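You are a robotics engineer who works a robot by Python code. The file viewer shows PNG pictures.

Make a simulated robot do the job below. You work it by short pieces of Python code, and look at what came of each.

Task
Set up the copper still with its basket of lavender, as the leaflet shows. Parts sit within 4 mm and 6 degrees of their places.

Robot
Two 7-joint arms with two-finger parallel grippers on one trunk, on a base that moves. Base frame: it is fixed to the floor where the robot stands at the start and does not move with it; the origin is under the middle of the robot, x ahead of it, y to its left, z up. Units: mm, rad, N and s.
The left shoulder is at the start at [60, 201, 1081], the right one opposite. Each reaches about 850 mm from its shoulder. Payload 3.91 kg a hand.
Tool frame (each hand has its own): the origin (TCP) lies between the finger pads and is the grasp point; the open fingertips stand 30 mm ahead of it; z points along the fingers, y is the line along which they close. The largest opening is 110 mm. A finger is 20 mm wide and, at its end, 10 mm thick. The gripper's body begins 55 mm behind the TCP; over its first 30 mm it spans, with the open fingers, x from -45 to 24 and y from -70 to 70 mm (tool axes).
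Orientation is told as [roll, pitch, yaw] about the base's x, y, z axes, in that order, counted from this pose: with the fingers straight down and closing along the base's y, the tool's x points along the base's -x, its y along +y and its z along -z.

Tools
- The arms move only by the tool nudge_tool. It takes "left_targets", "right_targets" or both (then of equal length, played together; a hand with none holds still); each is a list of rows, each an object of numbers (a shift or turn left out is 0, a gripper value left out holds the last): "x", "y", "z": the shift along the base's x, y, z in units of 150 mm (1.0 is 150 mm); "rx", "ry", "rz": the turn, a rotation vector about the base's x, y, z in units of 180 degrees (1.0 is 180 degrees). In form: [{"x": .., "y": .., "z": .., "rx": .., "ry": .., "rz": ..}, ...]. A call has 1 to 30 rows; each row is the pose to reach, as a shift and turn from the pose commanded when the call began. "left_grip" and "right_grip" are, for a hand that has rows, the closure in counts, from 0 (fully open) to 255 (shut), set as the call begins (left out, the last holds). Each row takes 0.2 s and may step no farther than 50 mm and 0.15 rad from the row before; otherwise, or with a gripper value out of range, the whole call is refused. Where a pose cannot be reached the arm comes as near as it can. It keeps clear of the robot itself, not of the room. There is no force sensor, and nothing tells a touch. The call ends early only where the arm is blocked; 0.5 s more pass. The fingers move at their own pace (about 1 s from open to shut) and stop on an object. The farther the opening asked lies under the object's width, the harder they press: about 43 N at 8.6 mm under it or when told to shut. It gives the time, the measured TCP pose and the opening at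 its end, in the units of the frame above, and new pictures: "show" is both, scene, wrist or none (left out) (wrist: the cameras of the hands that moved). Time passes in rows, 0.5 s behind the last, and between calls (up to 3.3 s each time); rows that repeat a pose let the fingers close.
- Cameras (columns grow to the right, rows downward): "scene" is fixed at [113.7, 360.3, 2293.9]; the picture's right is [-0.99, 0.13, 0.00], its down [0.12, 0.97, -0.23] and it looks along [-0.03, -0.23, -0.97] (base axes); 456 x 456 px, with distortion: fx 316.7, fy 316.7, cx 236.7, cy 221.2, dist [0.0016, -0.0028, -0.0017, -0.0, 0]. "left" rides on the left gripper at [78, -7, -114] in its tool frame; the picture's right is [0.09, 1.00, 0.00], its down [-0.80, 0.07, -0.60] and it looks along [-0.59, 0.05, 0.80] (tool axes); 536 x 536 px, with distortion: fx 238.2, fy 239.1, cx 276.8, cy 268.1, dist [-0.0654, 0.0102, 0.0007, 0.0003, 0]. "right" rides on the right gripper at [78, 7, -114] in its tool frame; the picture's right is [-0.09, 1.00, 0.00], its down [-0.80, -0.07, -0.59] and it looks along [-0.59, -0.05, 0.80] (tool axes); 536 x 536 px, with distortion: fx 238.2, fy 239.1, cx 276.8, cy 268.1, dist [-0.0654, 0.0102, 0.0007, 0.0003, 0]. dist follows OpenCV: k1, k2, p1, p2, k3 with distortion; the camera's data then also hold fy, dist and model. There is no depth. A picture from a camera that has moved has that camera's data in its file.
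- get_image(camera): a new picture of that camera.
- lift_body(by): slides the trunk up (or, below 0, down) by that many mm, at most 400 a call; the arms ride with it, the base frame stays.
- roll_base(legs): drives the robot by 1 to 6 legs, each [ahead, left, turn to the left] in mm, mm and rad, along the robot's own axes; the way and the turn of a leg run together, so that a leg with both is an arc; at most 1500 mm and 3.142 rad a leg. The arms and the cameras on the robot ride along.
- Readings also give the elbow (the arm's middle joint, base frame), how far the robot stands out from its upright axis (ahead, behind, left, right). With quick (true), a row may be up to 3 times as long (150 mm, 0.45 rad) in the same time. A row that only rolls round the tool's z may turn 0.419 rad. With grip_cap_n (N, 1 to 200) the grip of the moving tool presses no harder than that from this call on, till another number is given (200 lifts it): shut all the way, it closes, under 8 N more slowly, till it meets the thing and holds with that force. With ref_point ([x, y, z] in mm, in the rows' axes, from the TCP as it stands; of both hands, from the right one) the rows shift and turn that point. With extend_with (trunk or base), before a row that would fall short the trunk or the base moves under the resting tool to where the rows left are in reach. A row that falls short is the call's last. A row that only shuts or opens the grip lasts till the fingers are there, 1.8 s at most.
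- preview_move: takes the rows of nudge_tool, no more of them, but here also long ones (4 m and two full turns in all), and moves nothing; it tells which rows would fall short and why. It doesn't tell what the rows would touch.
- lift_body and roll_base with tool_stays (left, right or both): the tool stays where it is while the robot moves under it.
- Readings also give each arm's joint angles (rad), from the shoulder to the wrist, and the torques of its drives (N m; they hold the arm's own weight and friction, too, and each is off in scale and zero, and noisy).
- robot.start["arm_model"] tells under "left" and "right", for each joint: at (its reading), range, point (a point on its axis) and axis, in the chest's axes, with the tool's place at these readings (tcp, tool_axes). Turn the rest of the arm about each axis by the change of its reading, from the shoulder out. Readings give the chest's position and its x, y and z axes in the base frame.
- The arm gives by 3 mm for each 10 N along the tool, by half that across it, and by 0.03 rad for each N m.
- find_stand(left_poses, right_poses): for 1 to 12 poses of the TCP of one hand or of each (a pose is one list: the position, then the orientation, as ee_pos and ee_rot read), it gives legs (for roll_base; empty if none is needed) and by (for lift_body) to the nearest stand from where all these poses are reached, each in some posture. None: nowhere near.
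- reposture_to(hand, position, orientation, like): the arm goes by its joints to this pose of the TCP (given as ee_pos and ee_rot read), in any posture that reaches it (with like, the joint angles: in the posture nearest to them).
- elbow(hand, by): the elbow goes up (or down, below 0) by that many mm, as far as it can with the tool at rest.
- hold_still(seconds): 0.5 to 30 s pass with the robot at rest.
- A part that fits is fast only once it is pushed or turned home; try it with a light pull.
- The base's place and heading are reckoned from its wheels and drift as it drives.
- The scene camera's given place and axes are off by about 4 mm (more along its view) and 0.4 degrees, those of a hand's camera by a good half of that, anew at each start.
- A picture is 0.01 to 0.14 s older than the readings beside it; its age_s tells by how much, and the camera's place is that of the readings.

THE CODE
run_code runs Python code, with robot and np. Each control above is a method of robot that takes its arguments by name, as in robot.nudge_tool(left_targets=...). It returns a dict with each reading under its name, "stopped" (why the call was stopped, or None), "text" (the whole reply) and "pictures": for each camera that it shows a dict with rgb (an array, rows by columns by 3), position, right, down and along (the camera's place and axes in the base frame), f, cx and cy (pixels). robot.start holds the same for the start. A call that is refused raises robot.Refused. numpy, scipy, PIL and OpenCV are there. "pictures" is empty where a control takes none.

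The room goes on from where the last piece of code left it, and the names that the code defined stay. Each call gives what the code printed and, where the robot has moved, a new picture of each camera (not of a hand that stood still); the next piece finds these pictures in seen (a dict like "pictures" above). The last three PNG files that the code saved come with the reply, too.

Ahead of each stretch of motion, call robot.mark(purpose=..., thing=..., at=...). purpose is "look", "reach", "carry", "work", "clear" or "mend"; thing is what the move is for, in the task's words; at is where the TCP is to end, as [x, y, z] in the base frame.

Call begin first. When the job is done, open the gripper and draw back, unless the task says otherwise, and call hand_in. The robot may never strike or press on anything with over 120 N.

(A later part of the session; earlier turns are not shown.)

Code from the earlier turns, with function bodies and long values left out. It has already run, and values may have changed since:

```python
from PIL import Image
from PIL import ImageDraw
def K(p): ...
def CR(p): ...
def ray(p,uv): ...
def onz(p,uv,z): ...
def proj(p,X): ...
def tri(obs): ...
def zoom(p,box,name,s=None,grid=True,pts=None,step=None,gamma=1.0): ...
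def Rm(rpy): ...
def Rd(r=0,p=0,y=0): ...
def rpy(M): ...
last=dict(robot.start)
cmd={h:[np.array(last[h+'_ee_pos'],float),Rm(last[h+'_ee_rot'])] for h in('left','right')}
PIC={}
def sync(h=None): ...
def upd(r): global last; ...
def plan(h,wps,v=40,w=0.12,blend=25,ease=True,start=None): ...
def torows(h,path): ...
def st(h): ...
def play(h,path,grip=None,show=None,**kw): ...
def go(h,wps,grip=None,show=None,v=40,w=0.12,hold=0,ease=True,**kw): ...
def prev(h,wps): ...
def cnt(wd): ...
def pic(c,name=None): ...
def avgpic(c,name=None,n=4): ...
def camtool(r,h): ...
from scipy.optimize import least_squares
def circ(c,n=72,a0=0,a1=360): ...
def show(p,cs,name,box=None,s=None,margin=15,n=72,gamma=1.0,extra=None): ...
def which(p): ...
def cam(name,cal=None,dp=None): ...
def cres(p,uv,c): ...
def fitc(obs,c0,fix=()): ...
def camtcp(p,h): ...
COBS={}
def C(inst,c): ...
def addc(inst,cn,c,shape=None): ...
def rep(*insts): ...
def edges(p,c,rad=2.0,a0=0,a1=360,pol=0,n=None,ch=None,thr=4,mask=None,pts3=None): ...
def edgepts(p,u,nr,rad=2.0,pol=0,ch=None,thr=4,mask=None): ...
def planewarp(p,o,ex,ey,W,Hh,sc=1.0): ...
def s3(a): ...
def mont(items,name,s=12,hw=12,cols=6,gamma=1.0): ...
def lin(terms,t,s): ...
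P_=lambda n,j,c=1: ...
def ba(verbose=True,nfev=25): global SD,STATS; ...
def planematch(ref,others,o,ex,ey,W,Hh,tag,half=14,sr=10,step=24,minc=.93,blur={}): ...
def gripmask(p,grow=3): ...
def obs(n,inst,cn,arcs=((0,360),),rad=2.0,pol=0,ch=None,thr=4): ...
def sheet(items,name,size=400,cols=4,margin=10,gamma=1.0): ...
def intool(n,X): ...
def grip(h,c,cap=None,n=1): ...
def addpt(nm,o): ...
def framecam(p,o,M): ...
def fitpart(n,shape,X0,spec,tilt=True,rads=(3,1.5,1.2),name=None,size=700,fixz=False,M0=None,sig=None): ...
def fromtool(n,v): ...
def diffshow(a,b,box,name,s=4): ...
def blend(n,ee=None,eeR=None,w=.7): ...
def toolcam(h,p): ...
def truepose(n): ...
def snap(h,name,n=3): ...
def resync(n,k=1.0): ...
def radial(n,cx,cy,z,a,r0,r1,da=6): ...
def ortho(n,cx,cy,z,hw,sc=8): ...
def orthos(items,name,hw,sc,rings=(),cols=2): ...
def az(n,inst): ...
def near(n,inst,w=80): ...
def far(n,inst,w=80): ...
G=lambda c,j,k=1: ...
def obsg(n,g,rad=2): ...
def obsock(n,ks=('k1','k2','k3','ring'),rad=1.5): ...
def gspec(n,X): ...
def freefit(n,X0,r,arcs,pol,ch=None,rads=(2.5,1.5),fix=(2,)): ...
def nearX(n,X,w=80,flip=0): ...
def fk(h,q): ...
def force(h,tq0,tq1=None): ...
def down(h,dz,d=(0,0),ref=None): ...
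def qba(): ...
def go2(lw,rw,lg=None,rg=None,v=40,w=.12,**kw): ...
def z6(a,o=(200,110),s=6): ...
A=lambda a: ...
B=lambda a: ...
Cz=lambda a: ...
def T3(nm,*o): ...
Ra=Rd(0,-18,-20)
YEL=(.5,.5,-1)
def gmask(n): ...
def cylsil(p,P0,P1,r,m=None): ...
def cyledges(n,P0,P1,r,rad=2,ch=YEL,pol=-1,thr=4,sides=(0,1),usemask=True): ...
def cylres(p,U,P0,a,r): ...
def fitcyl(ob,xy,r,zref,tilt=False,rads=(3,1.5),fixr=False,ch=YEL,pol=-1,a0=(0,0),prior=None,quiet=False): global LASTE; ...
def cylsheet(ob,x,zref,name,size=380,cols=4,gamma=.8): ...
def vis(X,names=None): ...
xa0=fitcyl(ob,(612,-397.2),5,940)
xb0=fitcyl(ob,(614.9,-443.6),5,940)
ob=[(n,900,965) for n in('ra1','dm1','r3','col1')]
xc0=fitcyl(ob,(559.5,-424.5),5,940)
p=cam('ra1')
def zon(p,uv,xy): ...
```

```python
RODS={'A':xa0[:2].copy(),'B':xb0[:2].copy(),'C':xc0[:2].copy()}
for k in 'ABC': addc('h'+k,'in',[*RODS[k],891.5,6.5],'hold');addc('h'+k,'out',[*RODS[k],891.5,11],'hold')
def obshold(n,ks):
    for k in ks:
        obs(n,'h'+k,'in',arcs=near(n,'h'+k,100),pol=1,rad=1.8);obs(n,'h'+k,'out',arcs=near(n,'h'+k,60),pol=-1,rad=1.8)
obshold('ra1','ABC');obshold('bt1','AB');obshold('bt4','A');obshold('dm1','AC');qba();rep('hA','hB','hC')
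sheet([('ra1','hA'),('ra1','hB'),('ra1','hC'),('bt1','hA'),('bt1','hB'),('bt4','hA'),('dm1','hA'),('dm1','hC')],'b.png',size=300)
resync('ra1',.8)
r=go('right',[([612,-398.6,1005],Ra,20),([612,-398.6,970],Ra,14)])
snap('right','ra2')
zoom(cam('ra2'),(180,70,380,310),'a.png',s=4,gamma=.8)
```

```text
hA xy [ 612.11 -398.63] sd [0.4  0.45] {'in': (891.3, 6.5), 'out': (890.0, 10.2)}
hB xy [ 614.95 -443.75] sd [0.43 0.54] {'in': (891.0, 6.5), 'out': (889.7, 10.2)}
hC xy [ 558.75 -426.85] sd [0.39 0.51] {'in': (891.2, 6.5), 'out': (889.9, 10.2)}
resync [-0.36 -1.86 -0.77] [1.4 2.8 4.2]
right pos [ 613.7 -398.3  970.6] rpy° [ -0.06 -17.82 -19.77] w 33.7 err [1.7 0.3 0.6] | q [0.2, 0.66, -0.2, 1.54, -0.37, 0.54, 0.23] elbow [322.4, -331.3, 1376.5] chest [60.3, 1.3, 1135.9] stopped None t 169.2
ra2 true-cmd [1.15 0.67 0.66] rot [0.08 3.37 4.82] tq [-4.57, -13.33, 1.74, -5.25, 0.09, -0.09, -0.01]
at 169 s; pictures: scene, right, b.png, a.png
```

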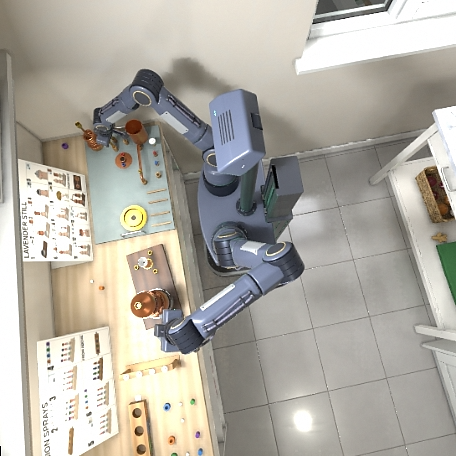

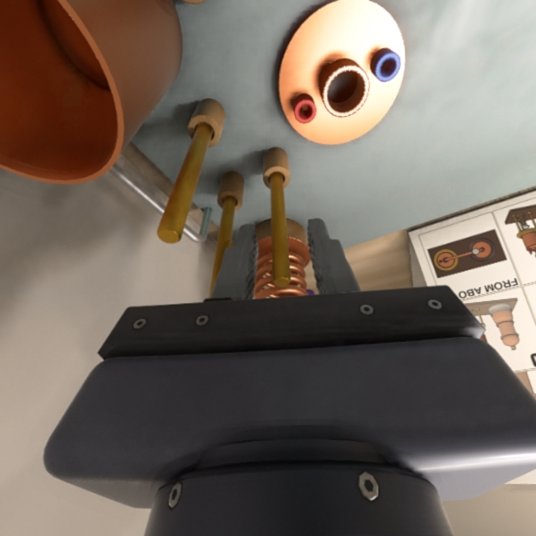

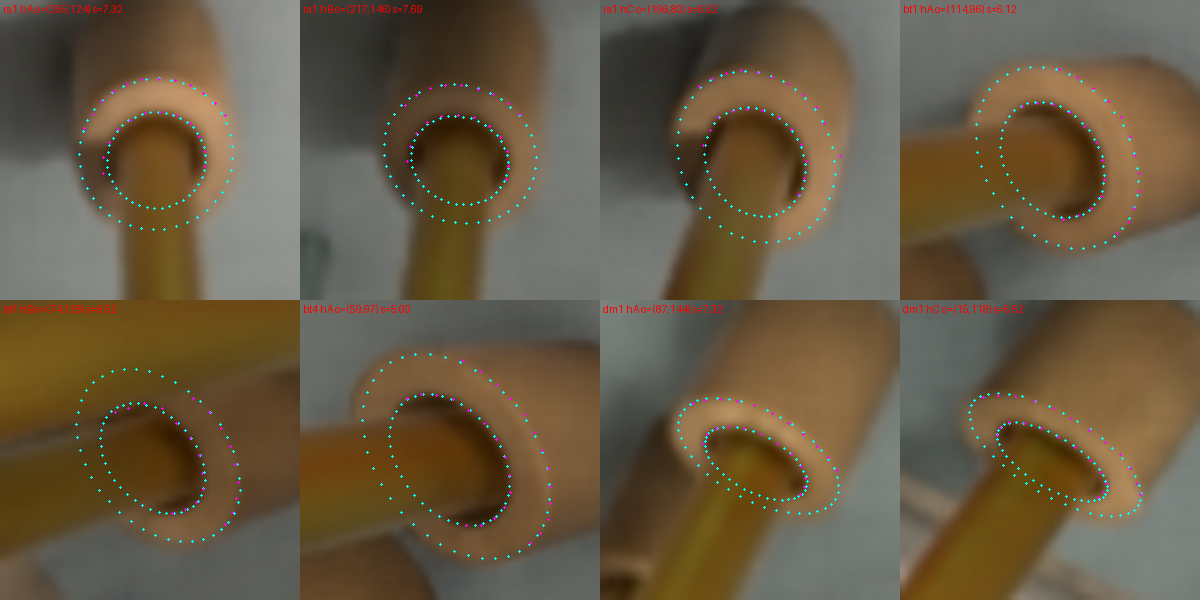

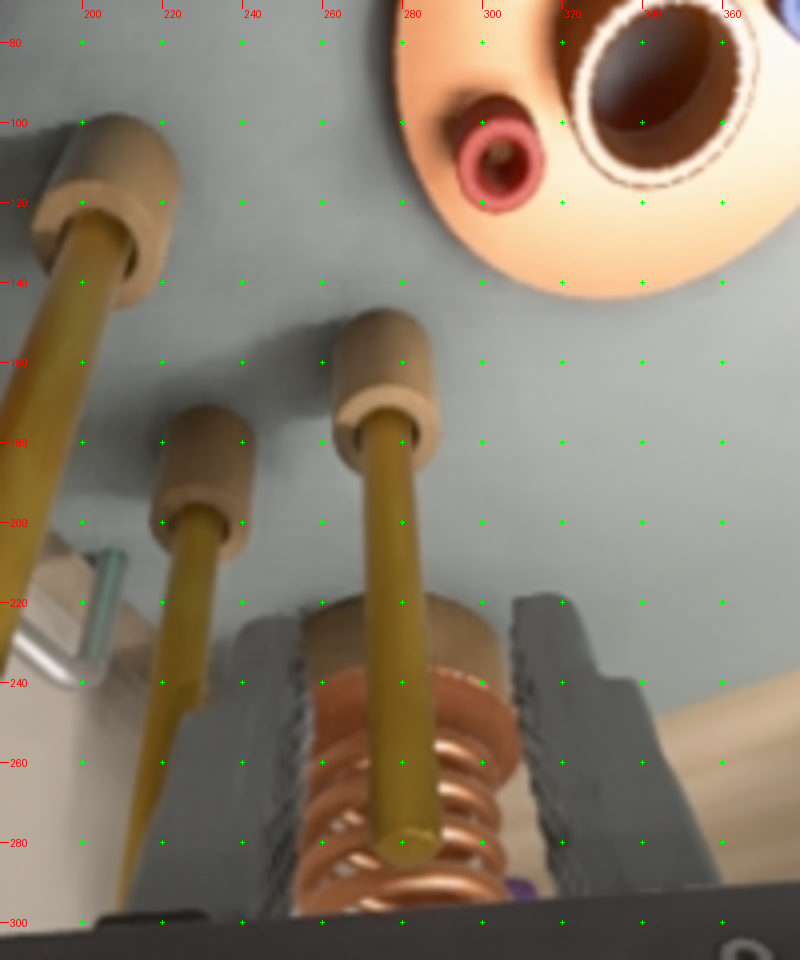

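```python
def obstray(n,ks='ABC',lid=True):
    obshold(n,ks)
    if lid: obs(n,'lid','out',pol=-1,rad=2.5);obs(n,'lid','hin',pol=1,rad=2.5);obs(n,'pB','in',pol=1,rad=2);obs(n,'pR','in',pol=1,rad=2)
    qba()
obstray('ra2');print(truepose('ra2')[0]);print(intool('ra2',[*RODS['A'],985]),intool('ra2',[*RODS['A'],970]),intool('ra2',[*RODS['A'],862]))
off=intool('ra2',[*RODS['A'],970])
if abs(off[1])<1.6:
    grip('right',255,cap=20)
    snap('right','ra3');obstray('ra3')
    zoom(cam('ra3'),(220,130,340,310),'a.png',s=6,gamma=.8)
```

```text
few edges ra2 hC out
[ 612.31 -397.33  970.66]
[ -4.52  -1.31 -13.61] [ 0.06 -1.29  0.67] [ 33.01  -1.21 103.52]
right pos [ 613.9 -398.6  970.4] rpy° [ -0.34 -17.88 -19.77] w 9.0 err [1.9 0.  0.4] | q [0.2, 0.66, -0.21, 1.54, -0.37, 0.55, 0.24] elbow [323.0, -333.0, 1368.9] chest [60.4, 1.1, 1135.9] stopped None t 170.9
ra3 true-cmd [1.09 0.58 0.44] rot [-4.43  4.83  1.58] tq [-5.86, -13.32, 1.96, -5.29, 0.13, -0.26, 0.12]
at 171 s; pictures: scene, right, a.png
```

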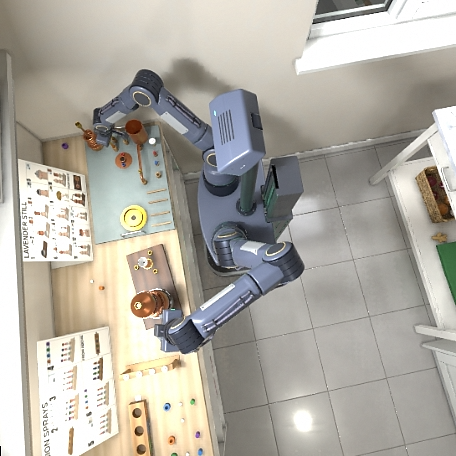

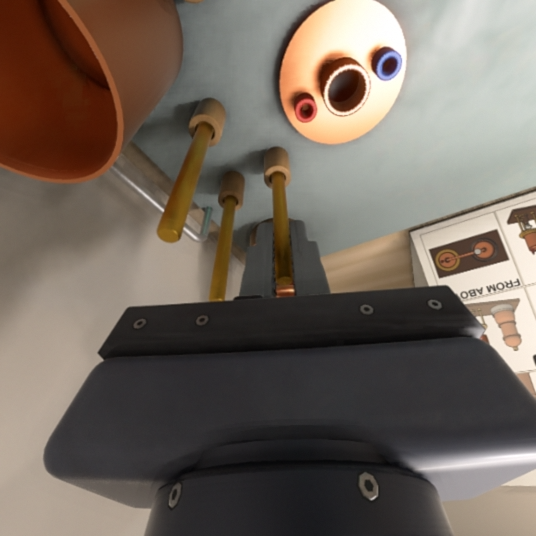

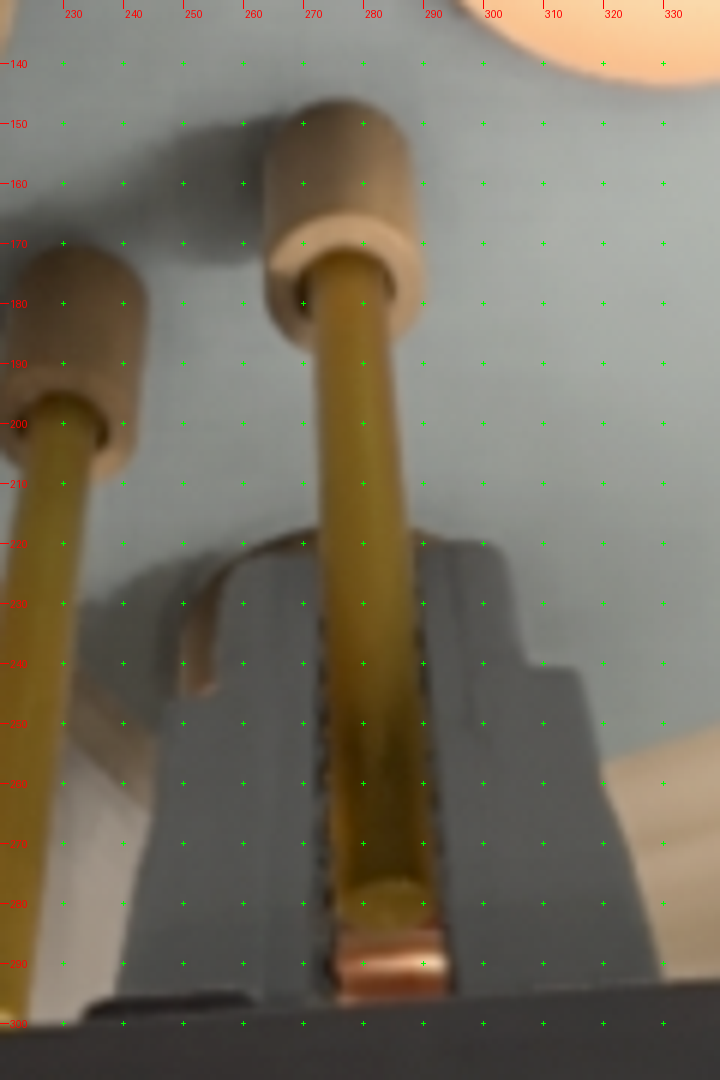

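```python
robot.mark(purpose='carry',thing='first brass rod into a board socket',at=[465,216,977])
print(intool('ra3',[*RODS['A'],985]),intool('ra3',[*RODS['A'],862]))
p0=cmd['right'][0].copy()
r=go('right',[(p0+[0,0,38],None,14),(p0+[0,4,62],None,20)])
snap('right','ra4');obstray('ra4')
zoom(cam('ra4'),(220,130,340,310),'a.png',s=6,gamma=.8,pts=proj(cam('ra4'),np.array([fromtool('ra4',intool('ra3',[*RODS['A'],z])) for z in (862,985)])))
```

```text
[ -4.11  -1.13 -13.85] [ 33.44  -0.47 103.28]
right pos [ 613.3 -391.  1032.6] rpy° [ -0.11 -17.76 -19.82] w 9.0 err [1.3 3.6 0.6] | q [0.15, 0.55, -0.2, 1.5, -0.36, 0.69, 0.23] elbow [293.9, -328.5, 1397.3] chest [60.4, 1.3, 1135.9] stopped None t 172.5
ra4 true-cmd [0.92 2.97 0.33] rot [-0.61  4.04  2.09] tq [-4.47, -13.09, 1.48, -5.92, -0.07, -0.18, 0.06]
at 173 s; pictures: scene, right, a.png
```

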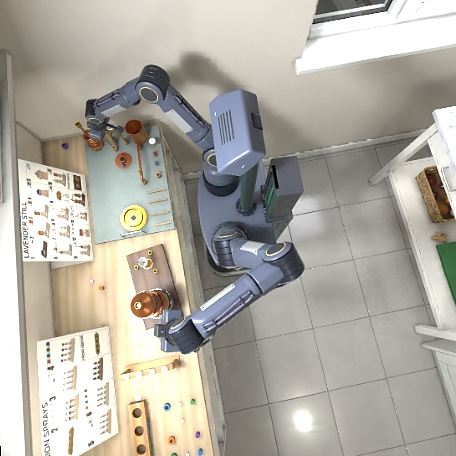

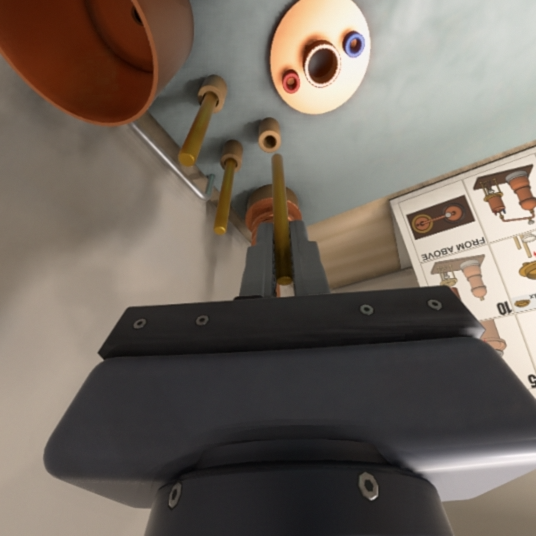

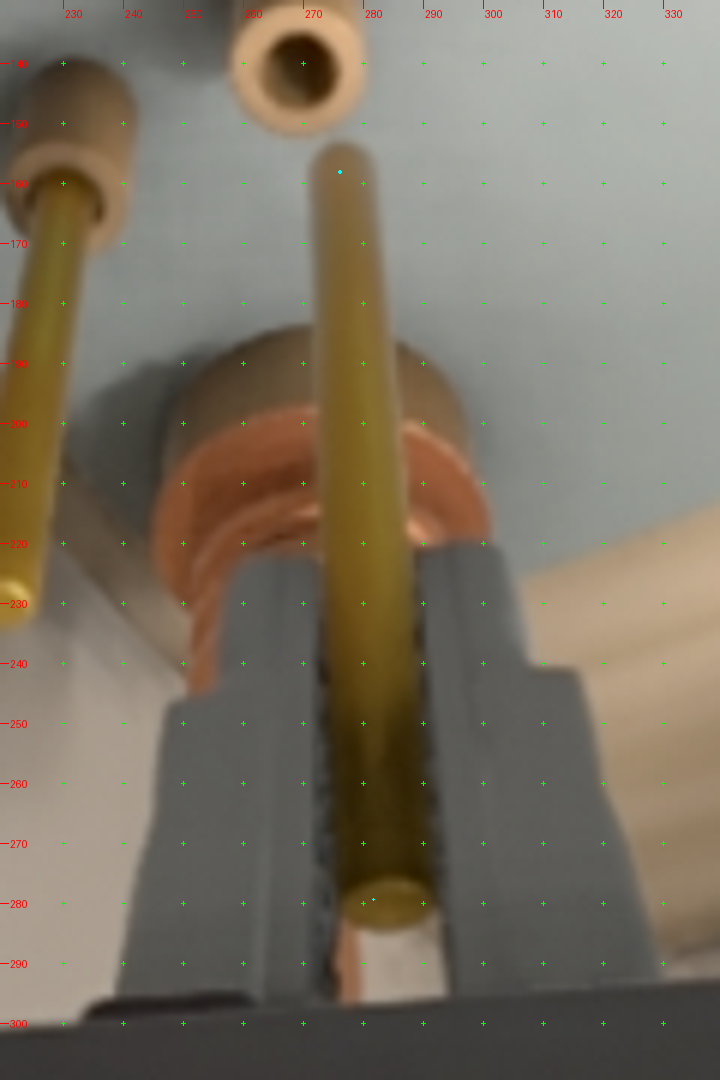

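```python
def toolc(n):
    p=dict(PIC[n]);t=cam('toolL' if p['hand']=='left' else 'toolR')
    for k in('position','right','down','along'):p[k]=t[k]
    return p
def rodend(n,v0,top,r=4.5,name=None,ch=YEL,pol=-1):
    """lower end of a held rod in tool coords (keeps its length), from side outline and end arc"""
    q=toolc(n);v=np.array(v0,float);top=np.array(top,float);Ln=np.linalg.norm(v-top)
    for rad in(2,1.2):
        a=(v-top)/Ln;Us=[]
        for S_,X in cylsil(q,v-a*3,v-a*55,r):
            u=proj(q,S_);t=np.gradient(u,axis=0);nr=np.c_[t[:,1],-t[:,0]];nr/=np.linalg.norm(nr,axis=1)[:,None];nr*=np.sign(((u-proj(q,X))*nr).sum(1))[:,None]
            Us.append(edgepts(q,u,nr,rad,pol,ch,3))
        U=np.vstack(Us)
        def f(y):
            w=v+[0,y[0],0];tp=top+[0,y[1],0];b=(w-tp)/np.linalg.norm(w-tp);return np.r_[cylres(q,U,w,b,r+y[2]),(y[1]+top[1])*2,y[2]]
        s=least_squares(f,np.zeros(3),loss='cauchy',f_scale=.4);v=v+[0,s.x[0],0];top=top+[0,s.x[1],0]
    print('rod end tool',v,'top',top,'n',len(U))
    if name:
        a=(v-top)/Ln;e1=np.cross(a,[0,1,0]);e1/=np.linalg.norm(e1);e2=np.cross(a,e1);th=np.linspace(0,2*np.pi,24)[:,None]
        u=np.vstack([proj(q,c+r*(np.cos(th)*e1+np.sin(th)*e2)) for c in(v,top)]);c=proj(q,v).astype(int)
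        zoom(q,(c[0]-25,c[1]-25,c[0]+25,c[1]+25),name,s=14,pts=np.vstack([u,U]),gamma=.8)
    return v,top
vA,tA=rodend('ra4',intool('ra3',[*RODS['A'],862]),intool('ra3',[*RODS['A'],985]),name='b.png')
resync('ra4',.5)
Rp=Rd(0,-18,55)
def tcpfor(X,R_,v): return np.array(X,float)-R_@v
K2=C('k2','out')[:2];print(K2,Rp@(vA-tA)/123)
tg=tcpfor([*K2,890],Rp,vA);print(tg)
wps=[([600,-330,1062],Rd(0,-18,-14),30),([520,60,1085],Rd(0,-18,35)),([tg[0]+2,tg[1]-8,1080],Rp,30),(tg+[0,0,40],Rp,22),(tg,Rp,14)]
prev('right',wps)
```

```text
rod end tool [ 33.37  -0.1  103.32] top [ -4.18   0.05 -13.8 ] n 27
resync [0.8  1.13 0.08] [-1.14  3.3   1.5 ]
[465.17 215.95] [ 0.  0. -1.]
[464.97 215.85 998.58]
every row is in reach
at 173 s; pictures: scene, b.png
```

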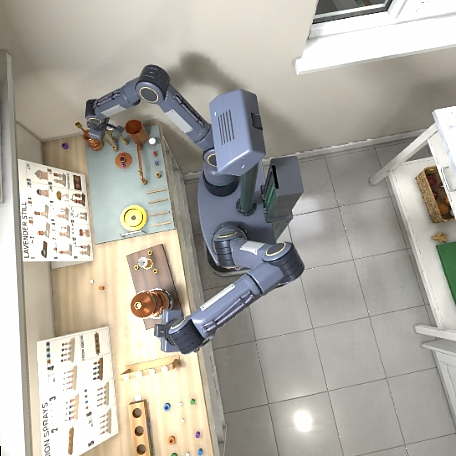

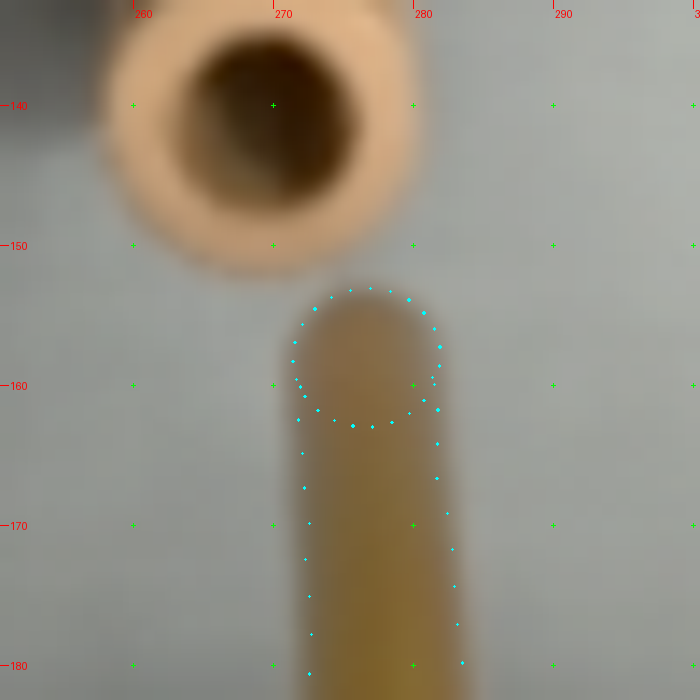

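```python
r=go('right',wps)
snap('right','ra5');snap('left','lp4')
zoom(cam('ra5'),(200,100,360,260),'a.png',s=6)
zoom(cam('lp4'),(130,70,210,150),'b.png',s=12)
```

```text
right pos [ 465.   217.  1000.2] rpy° [  0.   -17.82  55.18] w 8.9 err [0.03 1.15 1.62] | q [-0.74, 1.03, 0.2, 1.48, -0.6, 0.68, 0.31] elbow [332.3, -80.6, 1367.6] chest [60.8, 1.4, 1136.9] stopped None t 178.2
ra5 true-cmd [-0.29  0.84  1.29] rot [-2.61  1.35  3.37] tq [-3.43, -15.3, 2.62, -5.06, -0.06, -0.26, 0.06]
lp4 true-cmd [-0.61  0.23 -0.89] rot [-0.33 -4.23  1.31] tq [0.34, 0.38, 3.15, -5.95, 0.26, -0.47, -0.09]
at 178 s; pictures: scene, right, a.png, b.png
```

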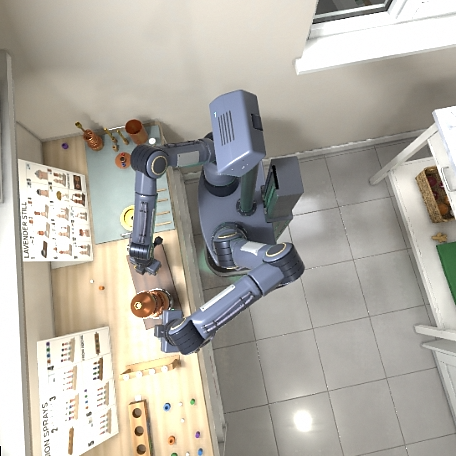

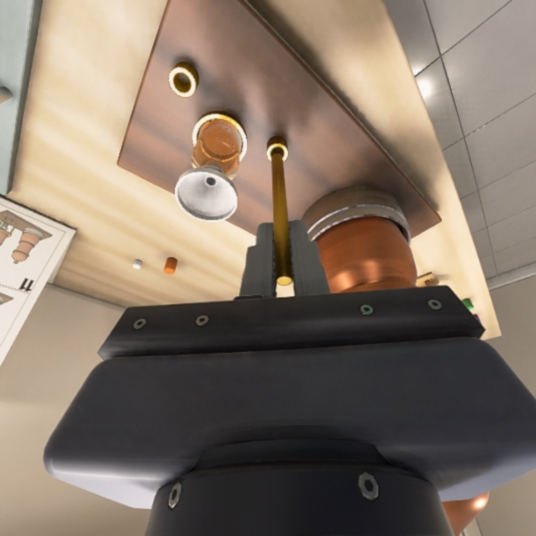

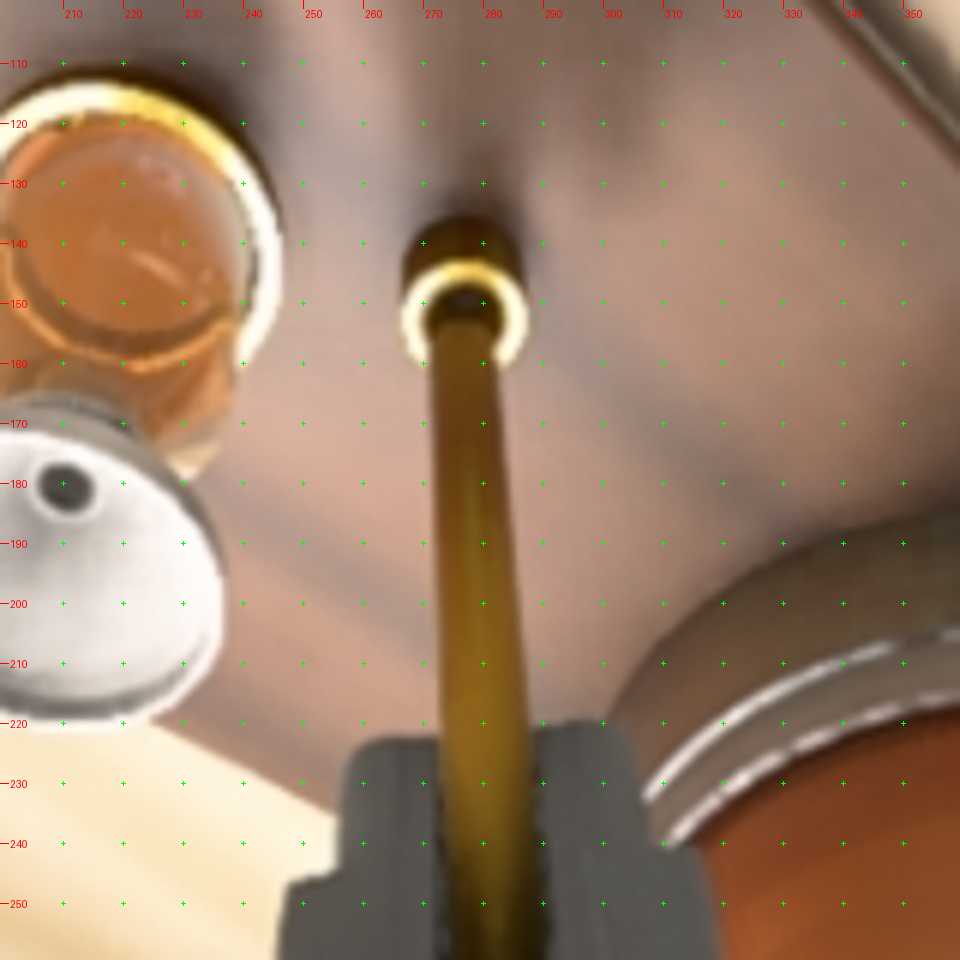

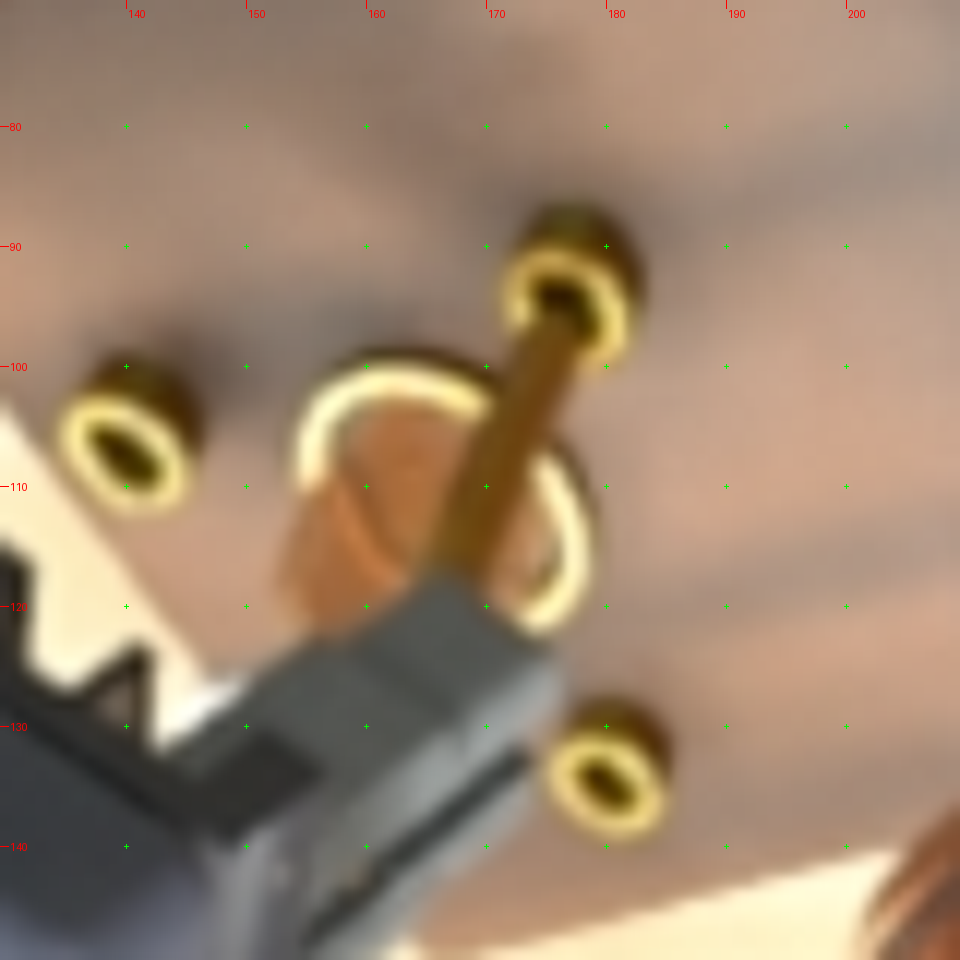

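```python
def obsk(n,k,arcs=((0,360),),rad=1.5):
    obs(n,k,'out',arcs=arcs,pol=-1,rad=rad,ch=(.5,.5,0));obs(n,k,'in',arcs=arcs,pol=1,rad=rad)
obsk('ra5','k1');obsk('ra5','k2',near('ra5','k2',120));obsk('ra5','ring',near('ra5','ring',90))
obsk('lp4','k1');obsk('lp4','k3');obsk('lp4','k2',near('lp4','k2',110));qba()
E=fromtool('ra5',vA);print('rod end',E,'top',fromtool('ra5',tA),'socket',C('k2','in'))
a_=(fromtool('ra5',tA)-E)/123
p=cam('lp4');u=np.vstack([proj(p,S_) for S_,X in cylsil(p,E,E+a_*60,4.5,10)]+[proj(p,circ(C('k2',c),30)) for c in('in','out')])
zoom(p,(155,80,195,120),'b.png',s=22,pts=u,grid=False)
p=cam('ra5');u=np.vstack([proj(p,S_) for S_,X in cylsil(p,E,E+a_*30,4.5,10)]+[proj(p,circ(C('k2',c),30)) for c in('in','out')]+[proj(p,circ(np.r_[E,4.5],24))])
zoom(p,(257,135,297,175),'a.png',s=22,pts=u,grid=False,gamma=.7)
```

```text
rod end [465.41 215.76 891.13] top [ 465.1   215.88 1014.12] socket [465.08 215.94 883.09   5.84]
at 178 s; pictures: b.png, a.png
```

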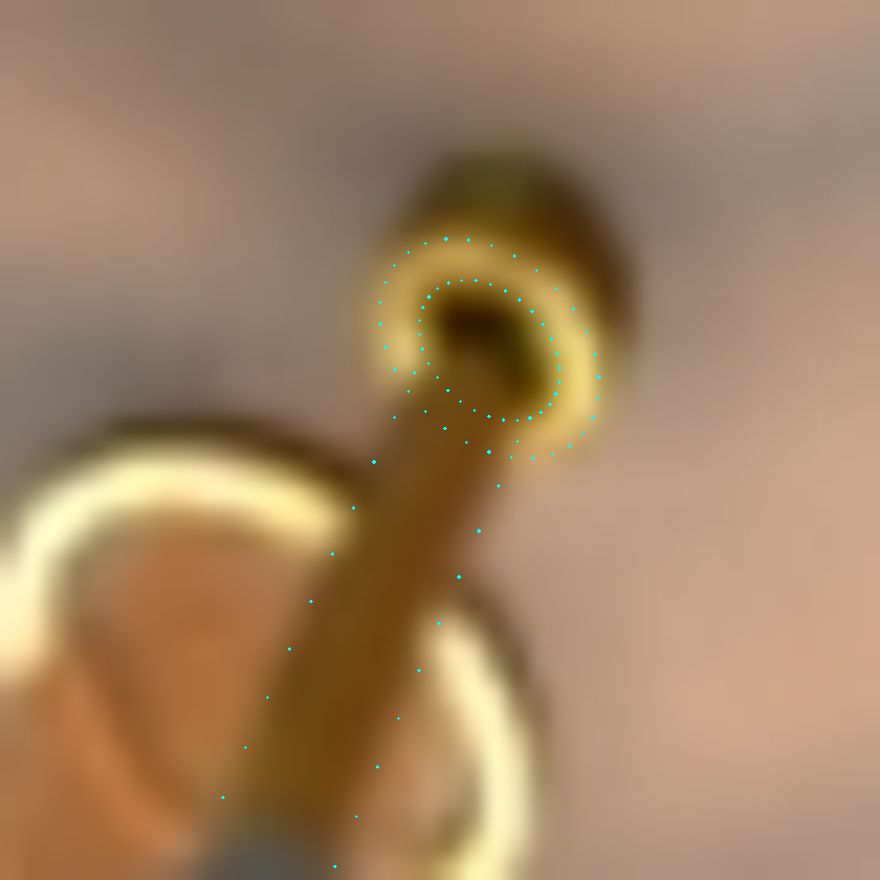

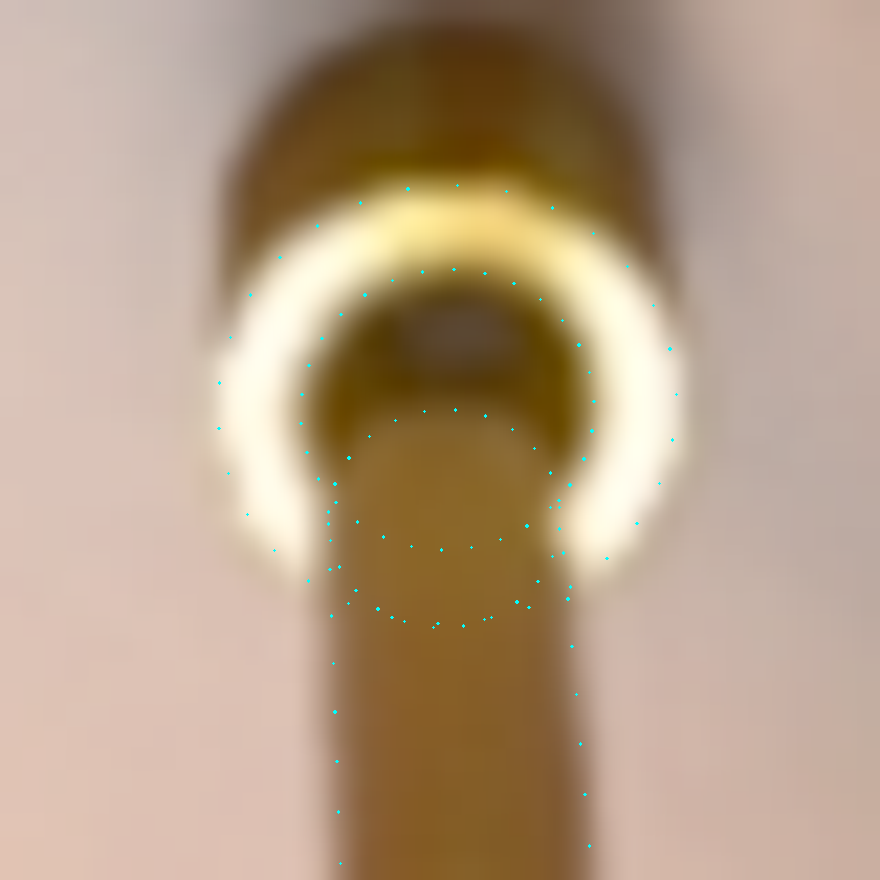

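```python
tq0=last['right_joint torques']
f=down('right',17,(-.3,.2),ref=tq0)
snap('right','ra6');obsk('ra6','k1');obsk('ra6','k2',near('ra6','k2',120));obsk('ra6','ring',near('ra6','ring',90));qba()
print(fromtool('ra6',vA),fromtool('ra6',tA))
zoom(cam('ra6'),(240,130,320,300),'a.png',s=6,gamma=.8)
```

```text
right pos [465.3 216.9 982.4] rpy° [  0.   -17.99  55.18] w 8.9 err [0.63 0.85 0.82] | q [-0.74, 1.05, 0.18, 1.49, -0.61, 0.64, 0.33] elbow [338.3, -71.6, 1361.9] chest [60.9, 1.4, 1136.9] stopped None t 179.3
moved -17.8
force on tool ~ [ 0.  -1.9  0.3] moment [ 0.48 -0.1   0.08]
ra6 true-cmd [-0.03  0.01  0.75] rot [-0.78 -0.34  3.61] tq [-4.31, -14.66, 2.63, -5.21, 0.02, -0.09, 0.07]
[464.78 215.74 874.41] [464.34 215.52 997.4 ]
at 179 s; pictures: scene, right, a.png
```

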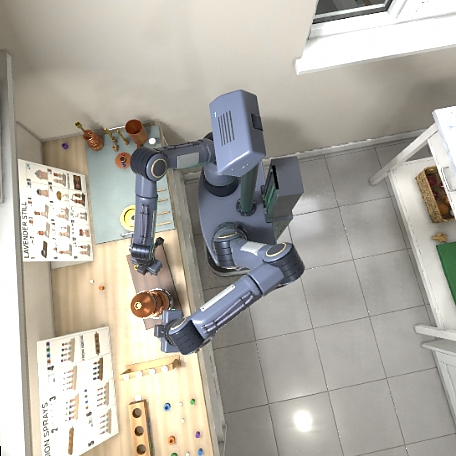

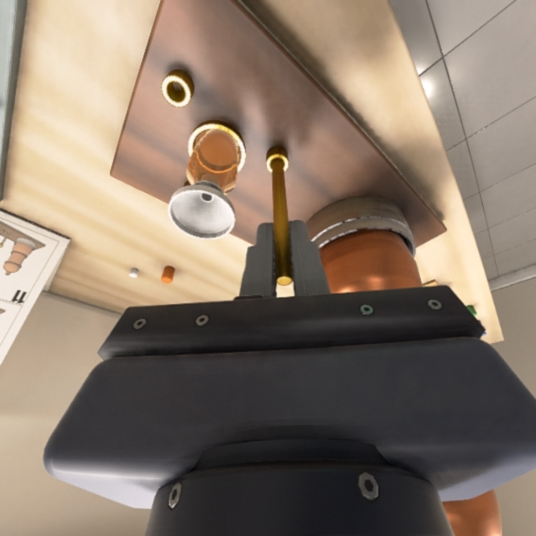

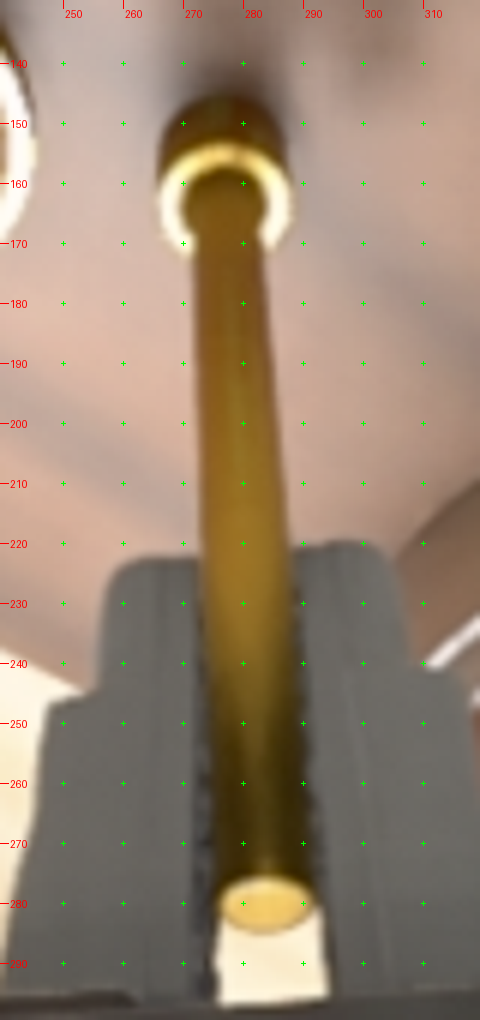

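```python
robot.mark(purpose='work',thing='first brass rod: press home',at=[465,216,975])
f=down('right',9,(.4,.2),ref=tq0)
snap('right','ra7');obsk('ra7','k1');obsk('ra7','k2',near('ra7','k2',120));obsk('ra7','ring',near('ra7','ring',90));qba()
print(fromtool('ra7',vA),fromtool('ra7',tA))
diffshow('ra6','ra7',(240,130,320,300),'a.png',6)
```

```text
right pos [466.  217.1 977.6] rpy° [  0.06 -17.99  55.18] w 8.9 err [0.93 0.85 5.02] | q [-0.74, 1.06, 0.18, 1.48, -0.61, 0.63, 0.33] elbow [339.0, -72.7, 1358.9] chest [60.9, 0.8, 1136.6] stopped None t 179.9
moved -4.8
force on tool ~ [ 0.9 -1.5 12.9] moment [0.21 0.14 0.12]
ra7 true-cmd [0.52 0.14 5.73] rot [-0.39  0.25  3.93] tq [-3.08, -8.41, 1.04, -1.47, 0.17, 0.46, 0.1]
[465.36 216.31 870.43] [465.02 216.04 993.42]
at 180 s; pictures: scene, right, a.png
```

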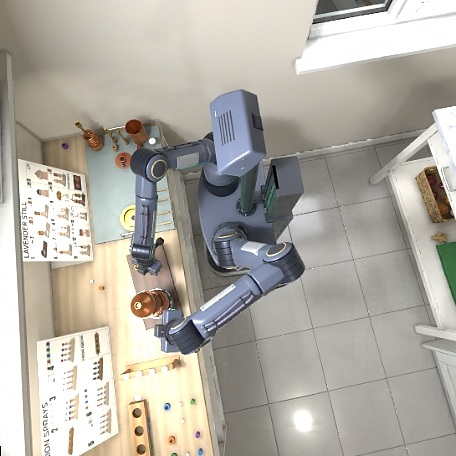

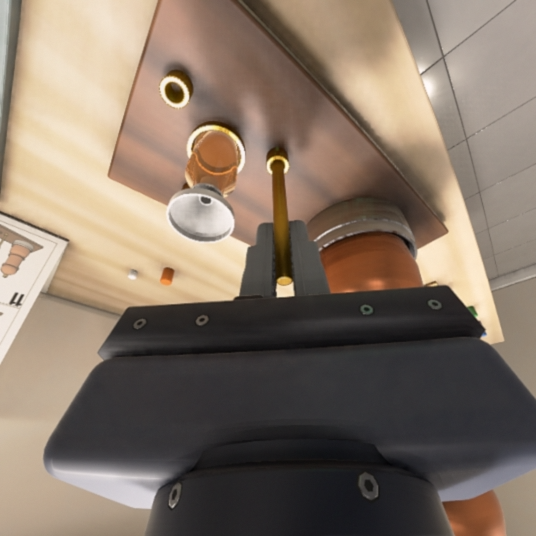

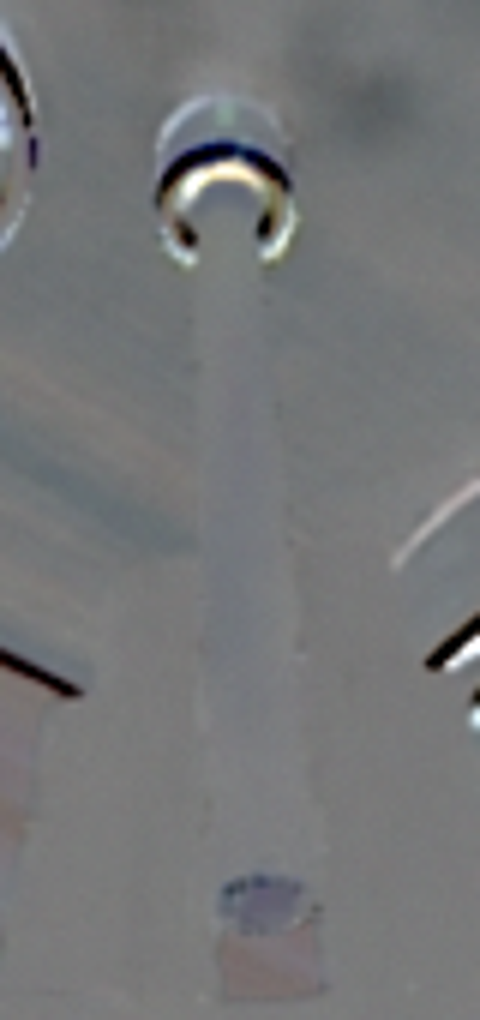

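```python
robot.mark(purpose='work',thing='first brass rod: light pull',at=[465,216,980])
f=down('right',-8,(0,0),ref=tq0)
snap('right','ra8');obsk('ra8','k1');obsk('ra8','k2',near('ra8','k2',120));obsk('ra8','ring',near('ra8','ring',90));qba()
print(fromtool('ra8',vA),fromtool('ra8',tA))
diffshow('ra7','ra8',(240,130,320,300),'a.png',6)
```

```text
right pos [466.  217.1 977.6] rpy° [  0.06 -17.99  55.18] w 8.9 err [ 0.93  0.85 -2.98] | q [-0.74, 1.06, 0.18, 1.49, -0.61, 0.63, 0.33] elbow [338.1, -72.3, 1360.5] chest [61.0, 2.0, 1135.7] stopped None t 180.5
moved 0.0
force on tool ~ [ 2.   3.4 -4.6] moment [-0.03 -0.19 -0.1 ]
ra8 true-cmd [ 0.52  0.17 -2.21] rot [-0.34  0.41  3.98] tq [-3.6, -17.07, 2.81, -4.84, 0.11, 0.23, 0.0]
[465.39 216.38 870.41] [465.07 216.09 993.41]
at 181 s; pictures: scene, a.png
```

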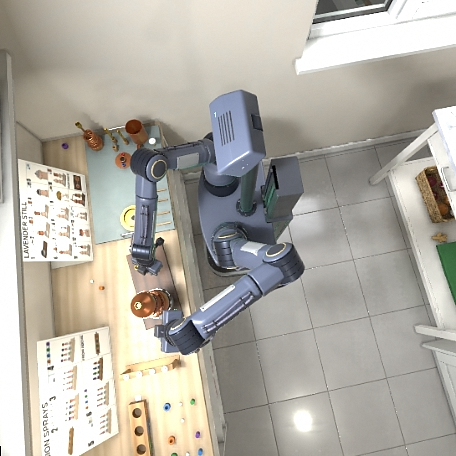

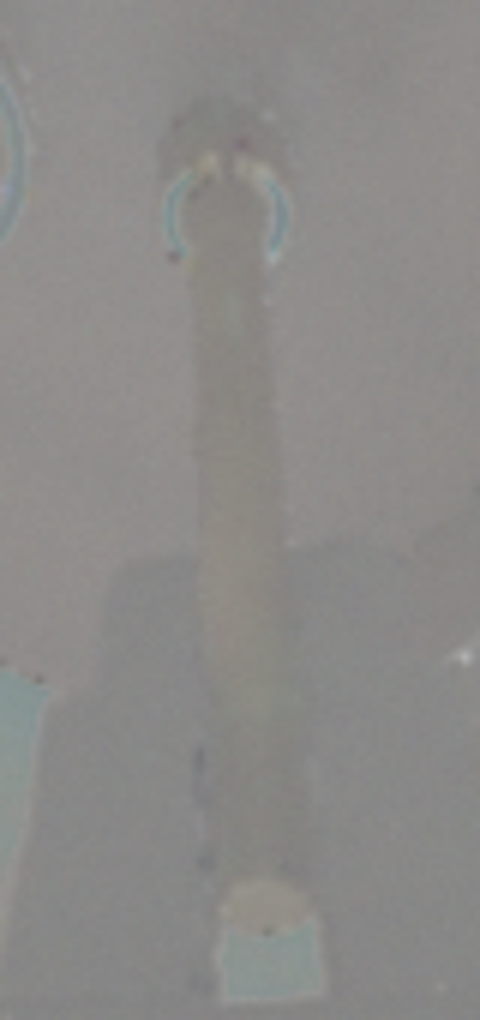

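```python
p=cam('lp4');pts=[]
for z in(-55,-85,-115,-145):
    for x in np.linspace(-45,24,8):
        for y in(-70,70): pts.append(fromtool('ra5',[x,y,z]))
    for y in np.linspace(-70,70,15):
        for x in(-45,24): pts.append(fromtool('ra5',[x,y,z]))
zoom(p,(0,60,260,320),'a.png',s=4,pts=proj(p,np.array(pts)),grid=False,gamma=.7)
p=cam('ra2');W=[[x,-527+.065*(x-391),z] for x in range(450,850,20) for z in(855,)]
zoom(p,(60,60,330,330),'b.png',s=4,pts=proj(p,np.array(W,float)),grid=False,gamma=.7)
```

```text
at 181 s; pictures: a.png, b.png
```

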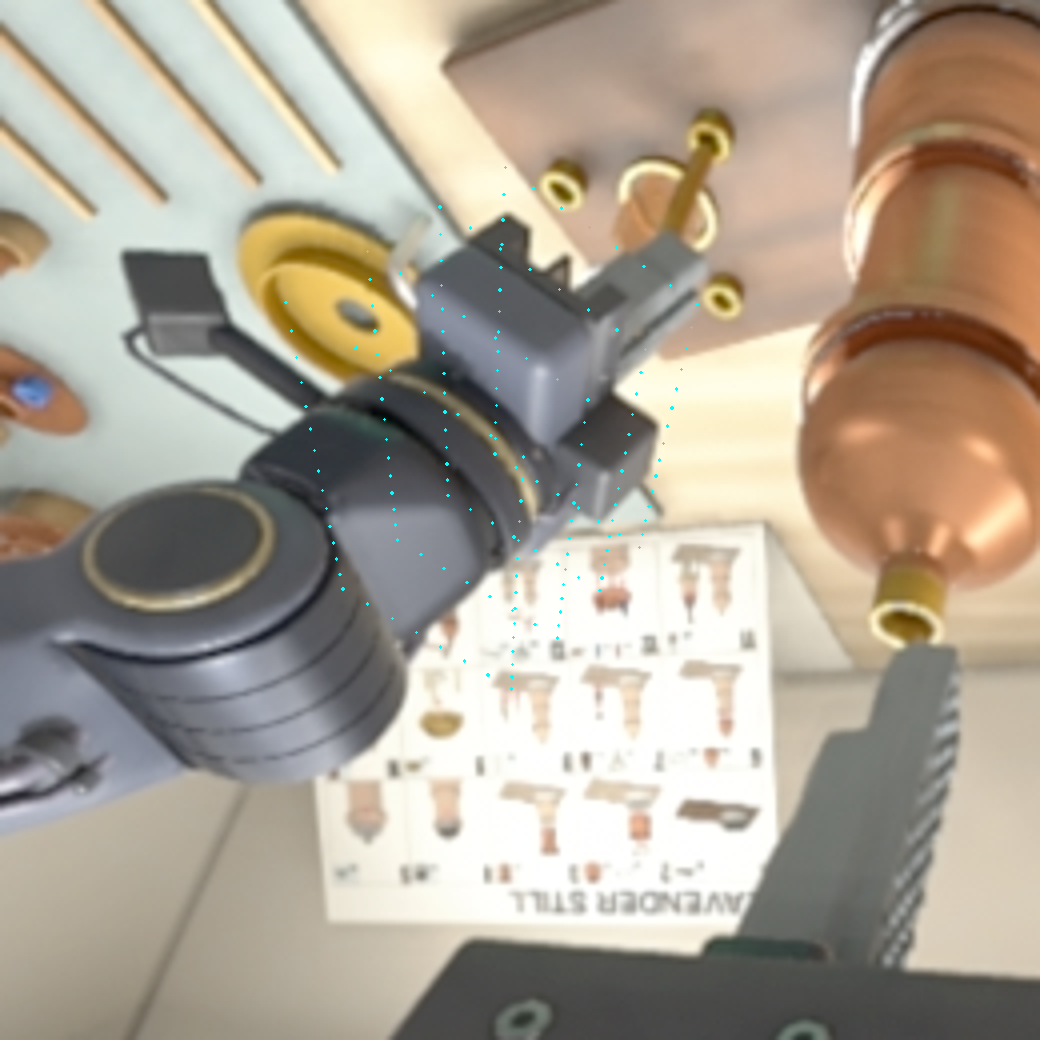

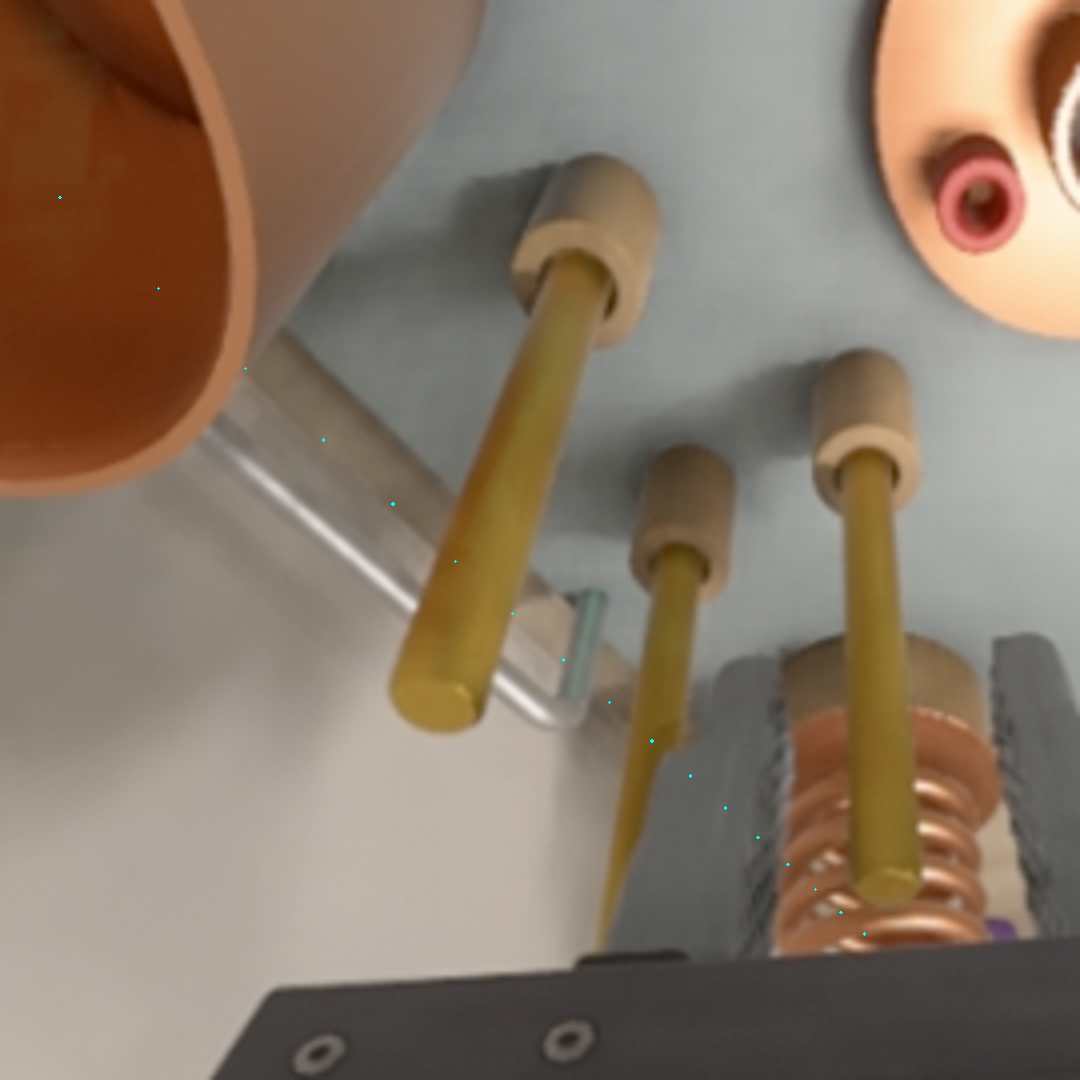

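```python
robot.mark(purpose='clear',thing='first brass rod',at=[465,205,1050])
p0=cmd['right'][0].copy()
r=go('right',[(p0+[0,0,-2.5],None,7)],grip=cnt(22),hold=1,ease=False)
robot.mark(purpose='reach',thing='second brass rod',at=[*RODS['C'],972])
Rc=Rd(0,-18,-20)
r=go('right',[(p0+[0,0,45],None,20),(p0+[5,-30,78],None,28),([520,-60,1068],Rd(0,-18,18)),([552,-385,1055],Rc),([556,-422,1028],Rc,20)])
snap('right','rc1');obstray('rc1','ABC')
snap('left','lp5');zoom(cam('lp5'),(110,70,210,170),'b.png',s=9)
print(truepose('rc1')[0]-cmd['right'][0])
```

```text
right pos [466.4 216.9 977.8] rpy° [  0.06 -17.99  55.18] w 22.2 err [ 1.33  0.65 -0.28] | q [-0.74, 1.06, 0.18, 1.48, -0.61, 0.64, 0.33] elbow [338.9, -72.1, 1359.7] chest [60.7, 1.7, 1136.0] stopped None t 181.5
right pos [ 558.  -420.3 1027.8] rpy° [ -0.29 -17.82 -19.88] w 22.2 err [ 2.   1.7 -0.2] | q [0.22, 0.43, -0.24, 1.68, -0.33, 0.6, 0.12] elbow [259.9, -335.8, 1412.5] chest [60.1, -1.1, 1136.1] stopped None t 187.3
rc1 true-cmd [ 1.25  0.96 -0.12] rot [-3.38  4.58  0.88] tq [-3.85, -11.65, 1.57, -5.36, 0.0, -0.12, 0.06]
lp5 true-cmd [ 1.25 -0.6   0.34] rot [-0.98 -4.35 -0.33] tq [0.39, 0.22, 2.76, -6.39, 0.29, -0.44, -0.1]
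[ 0.73  0.17 -0.5 ]
at 187 s; pictures: scene, right, b.png
```

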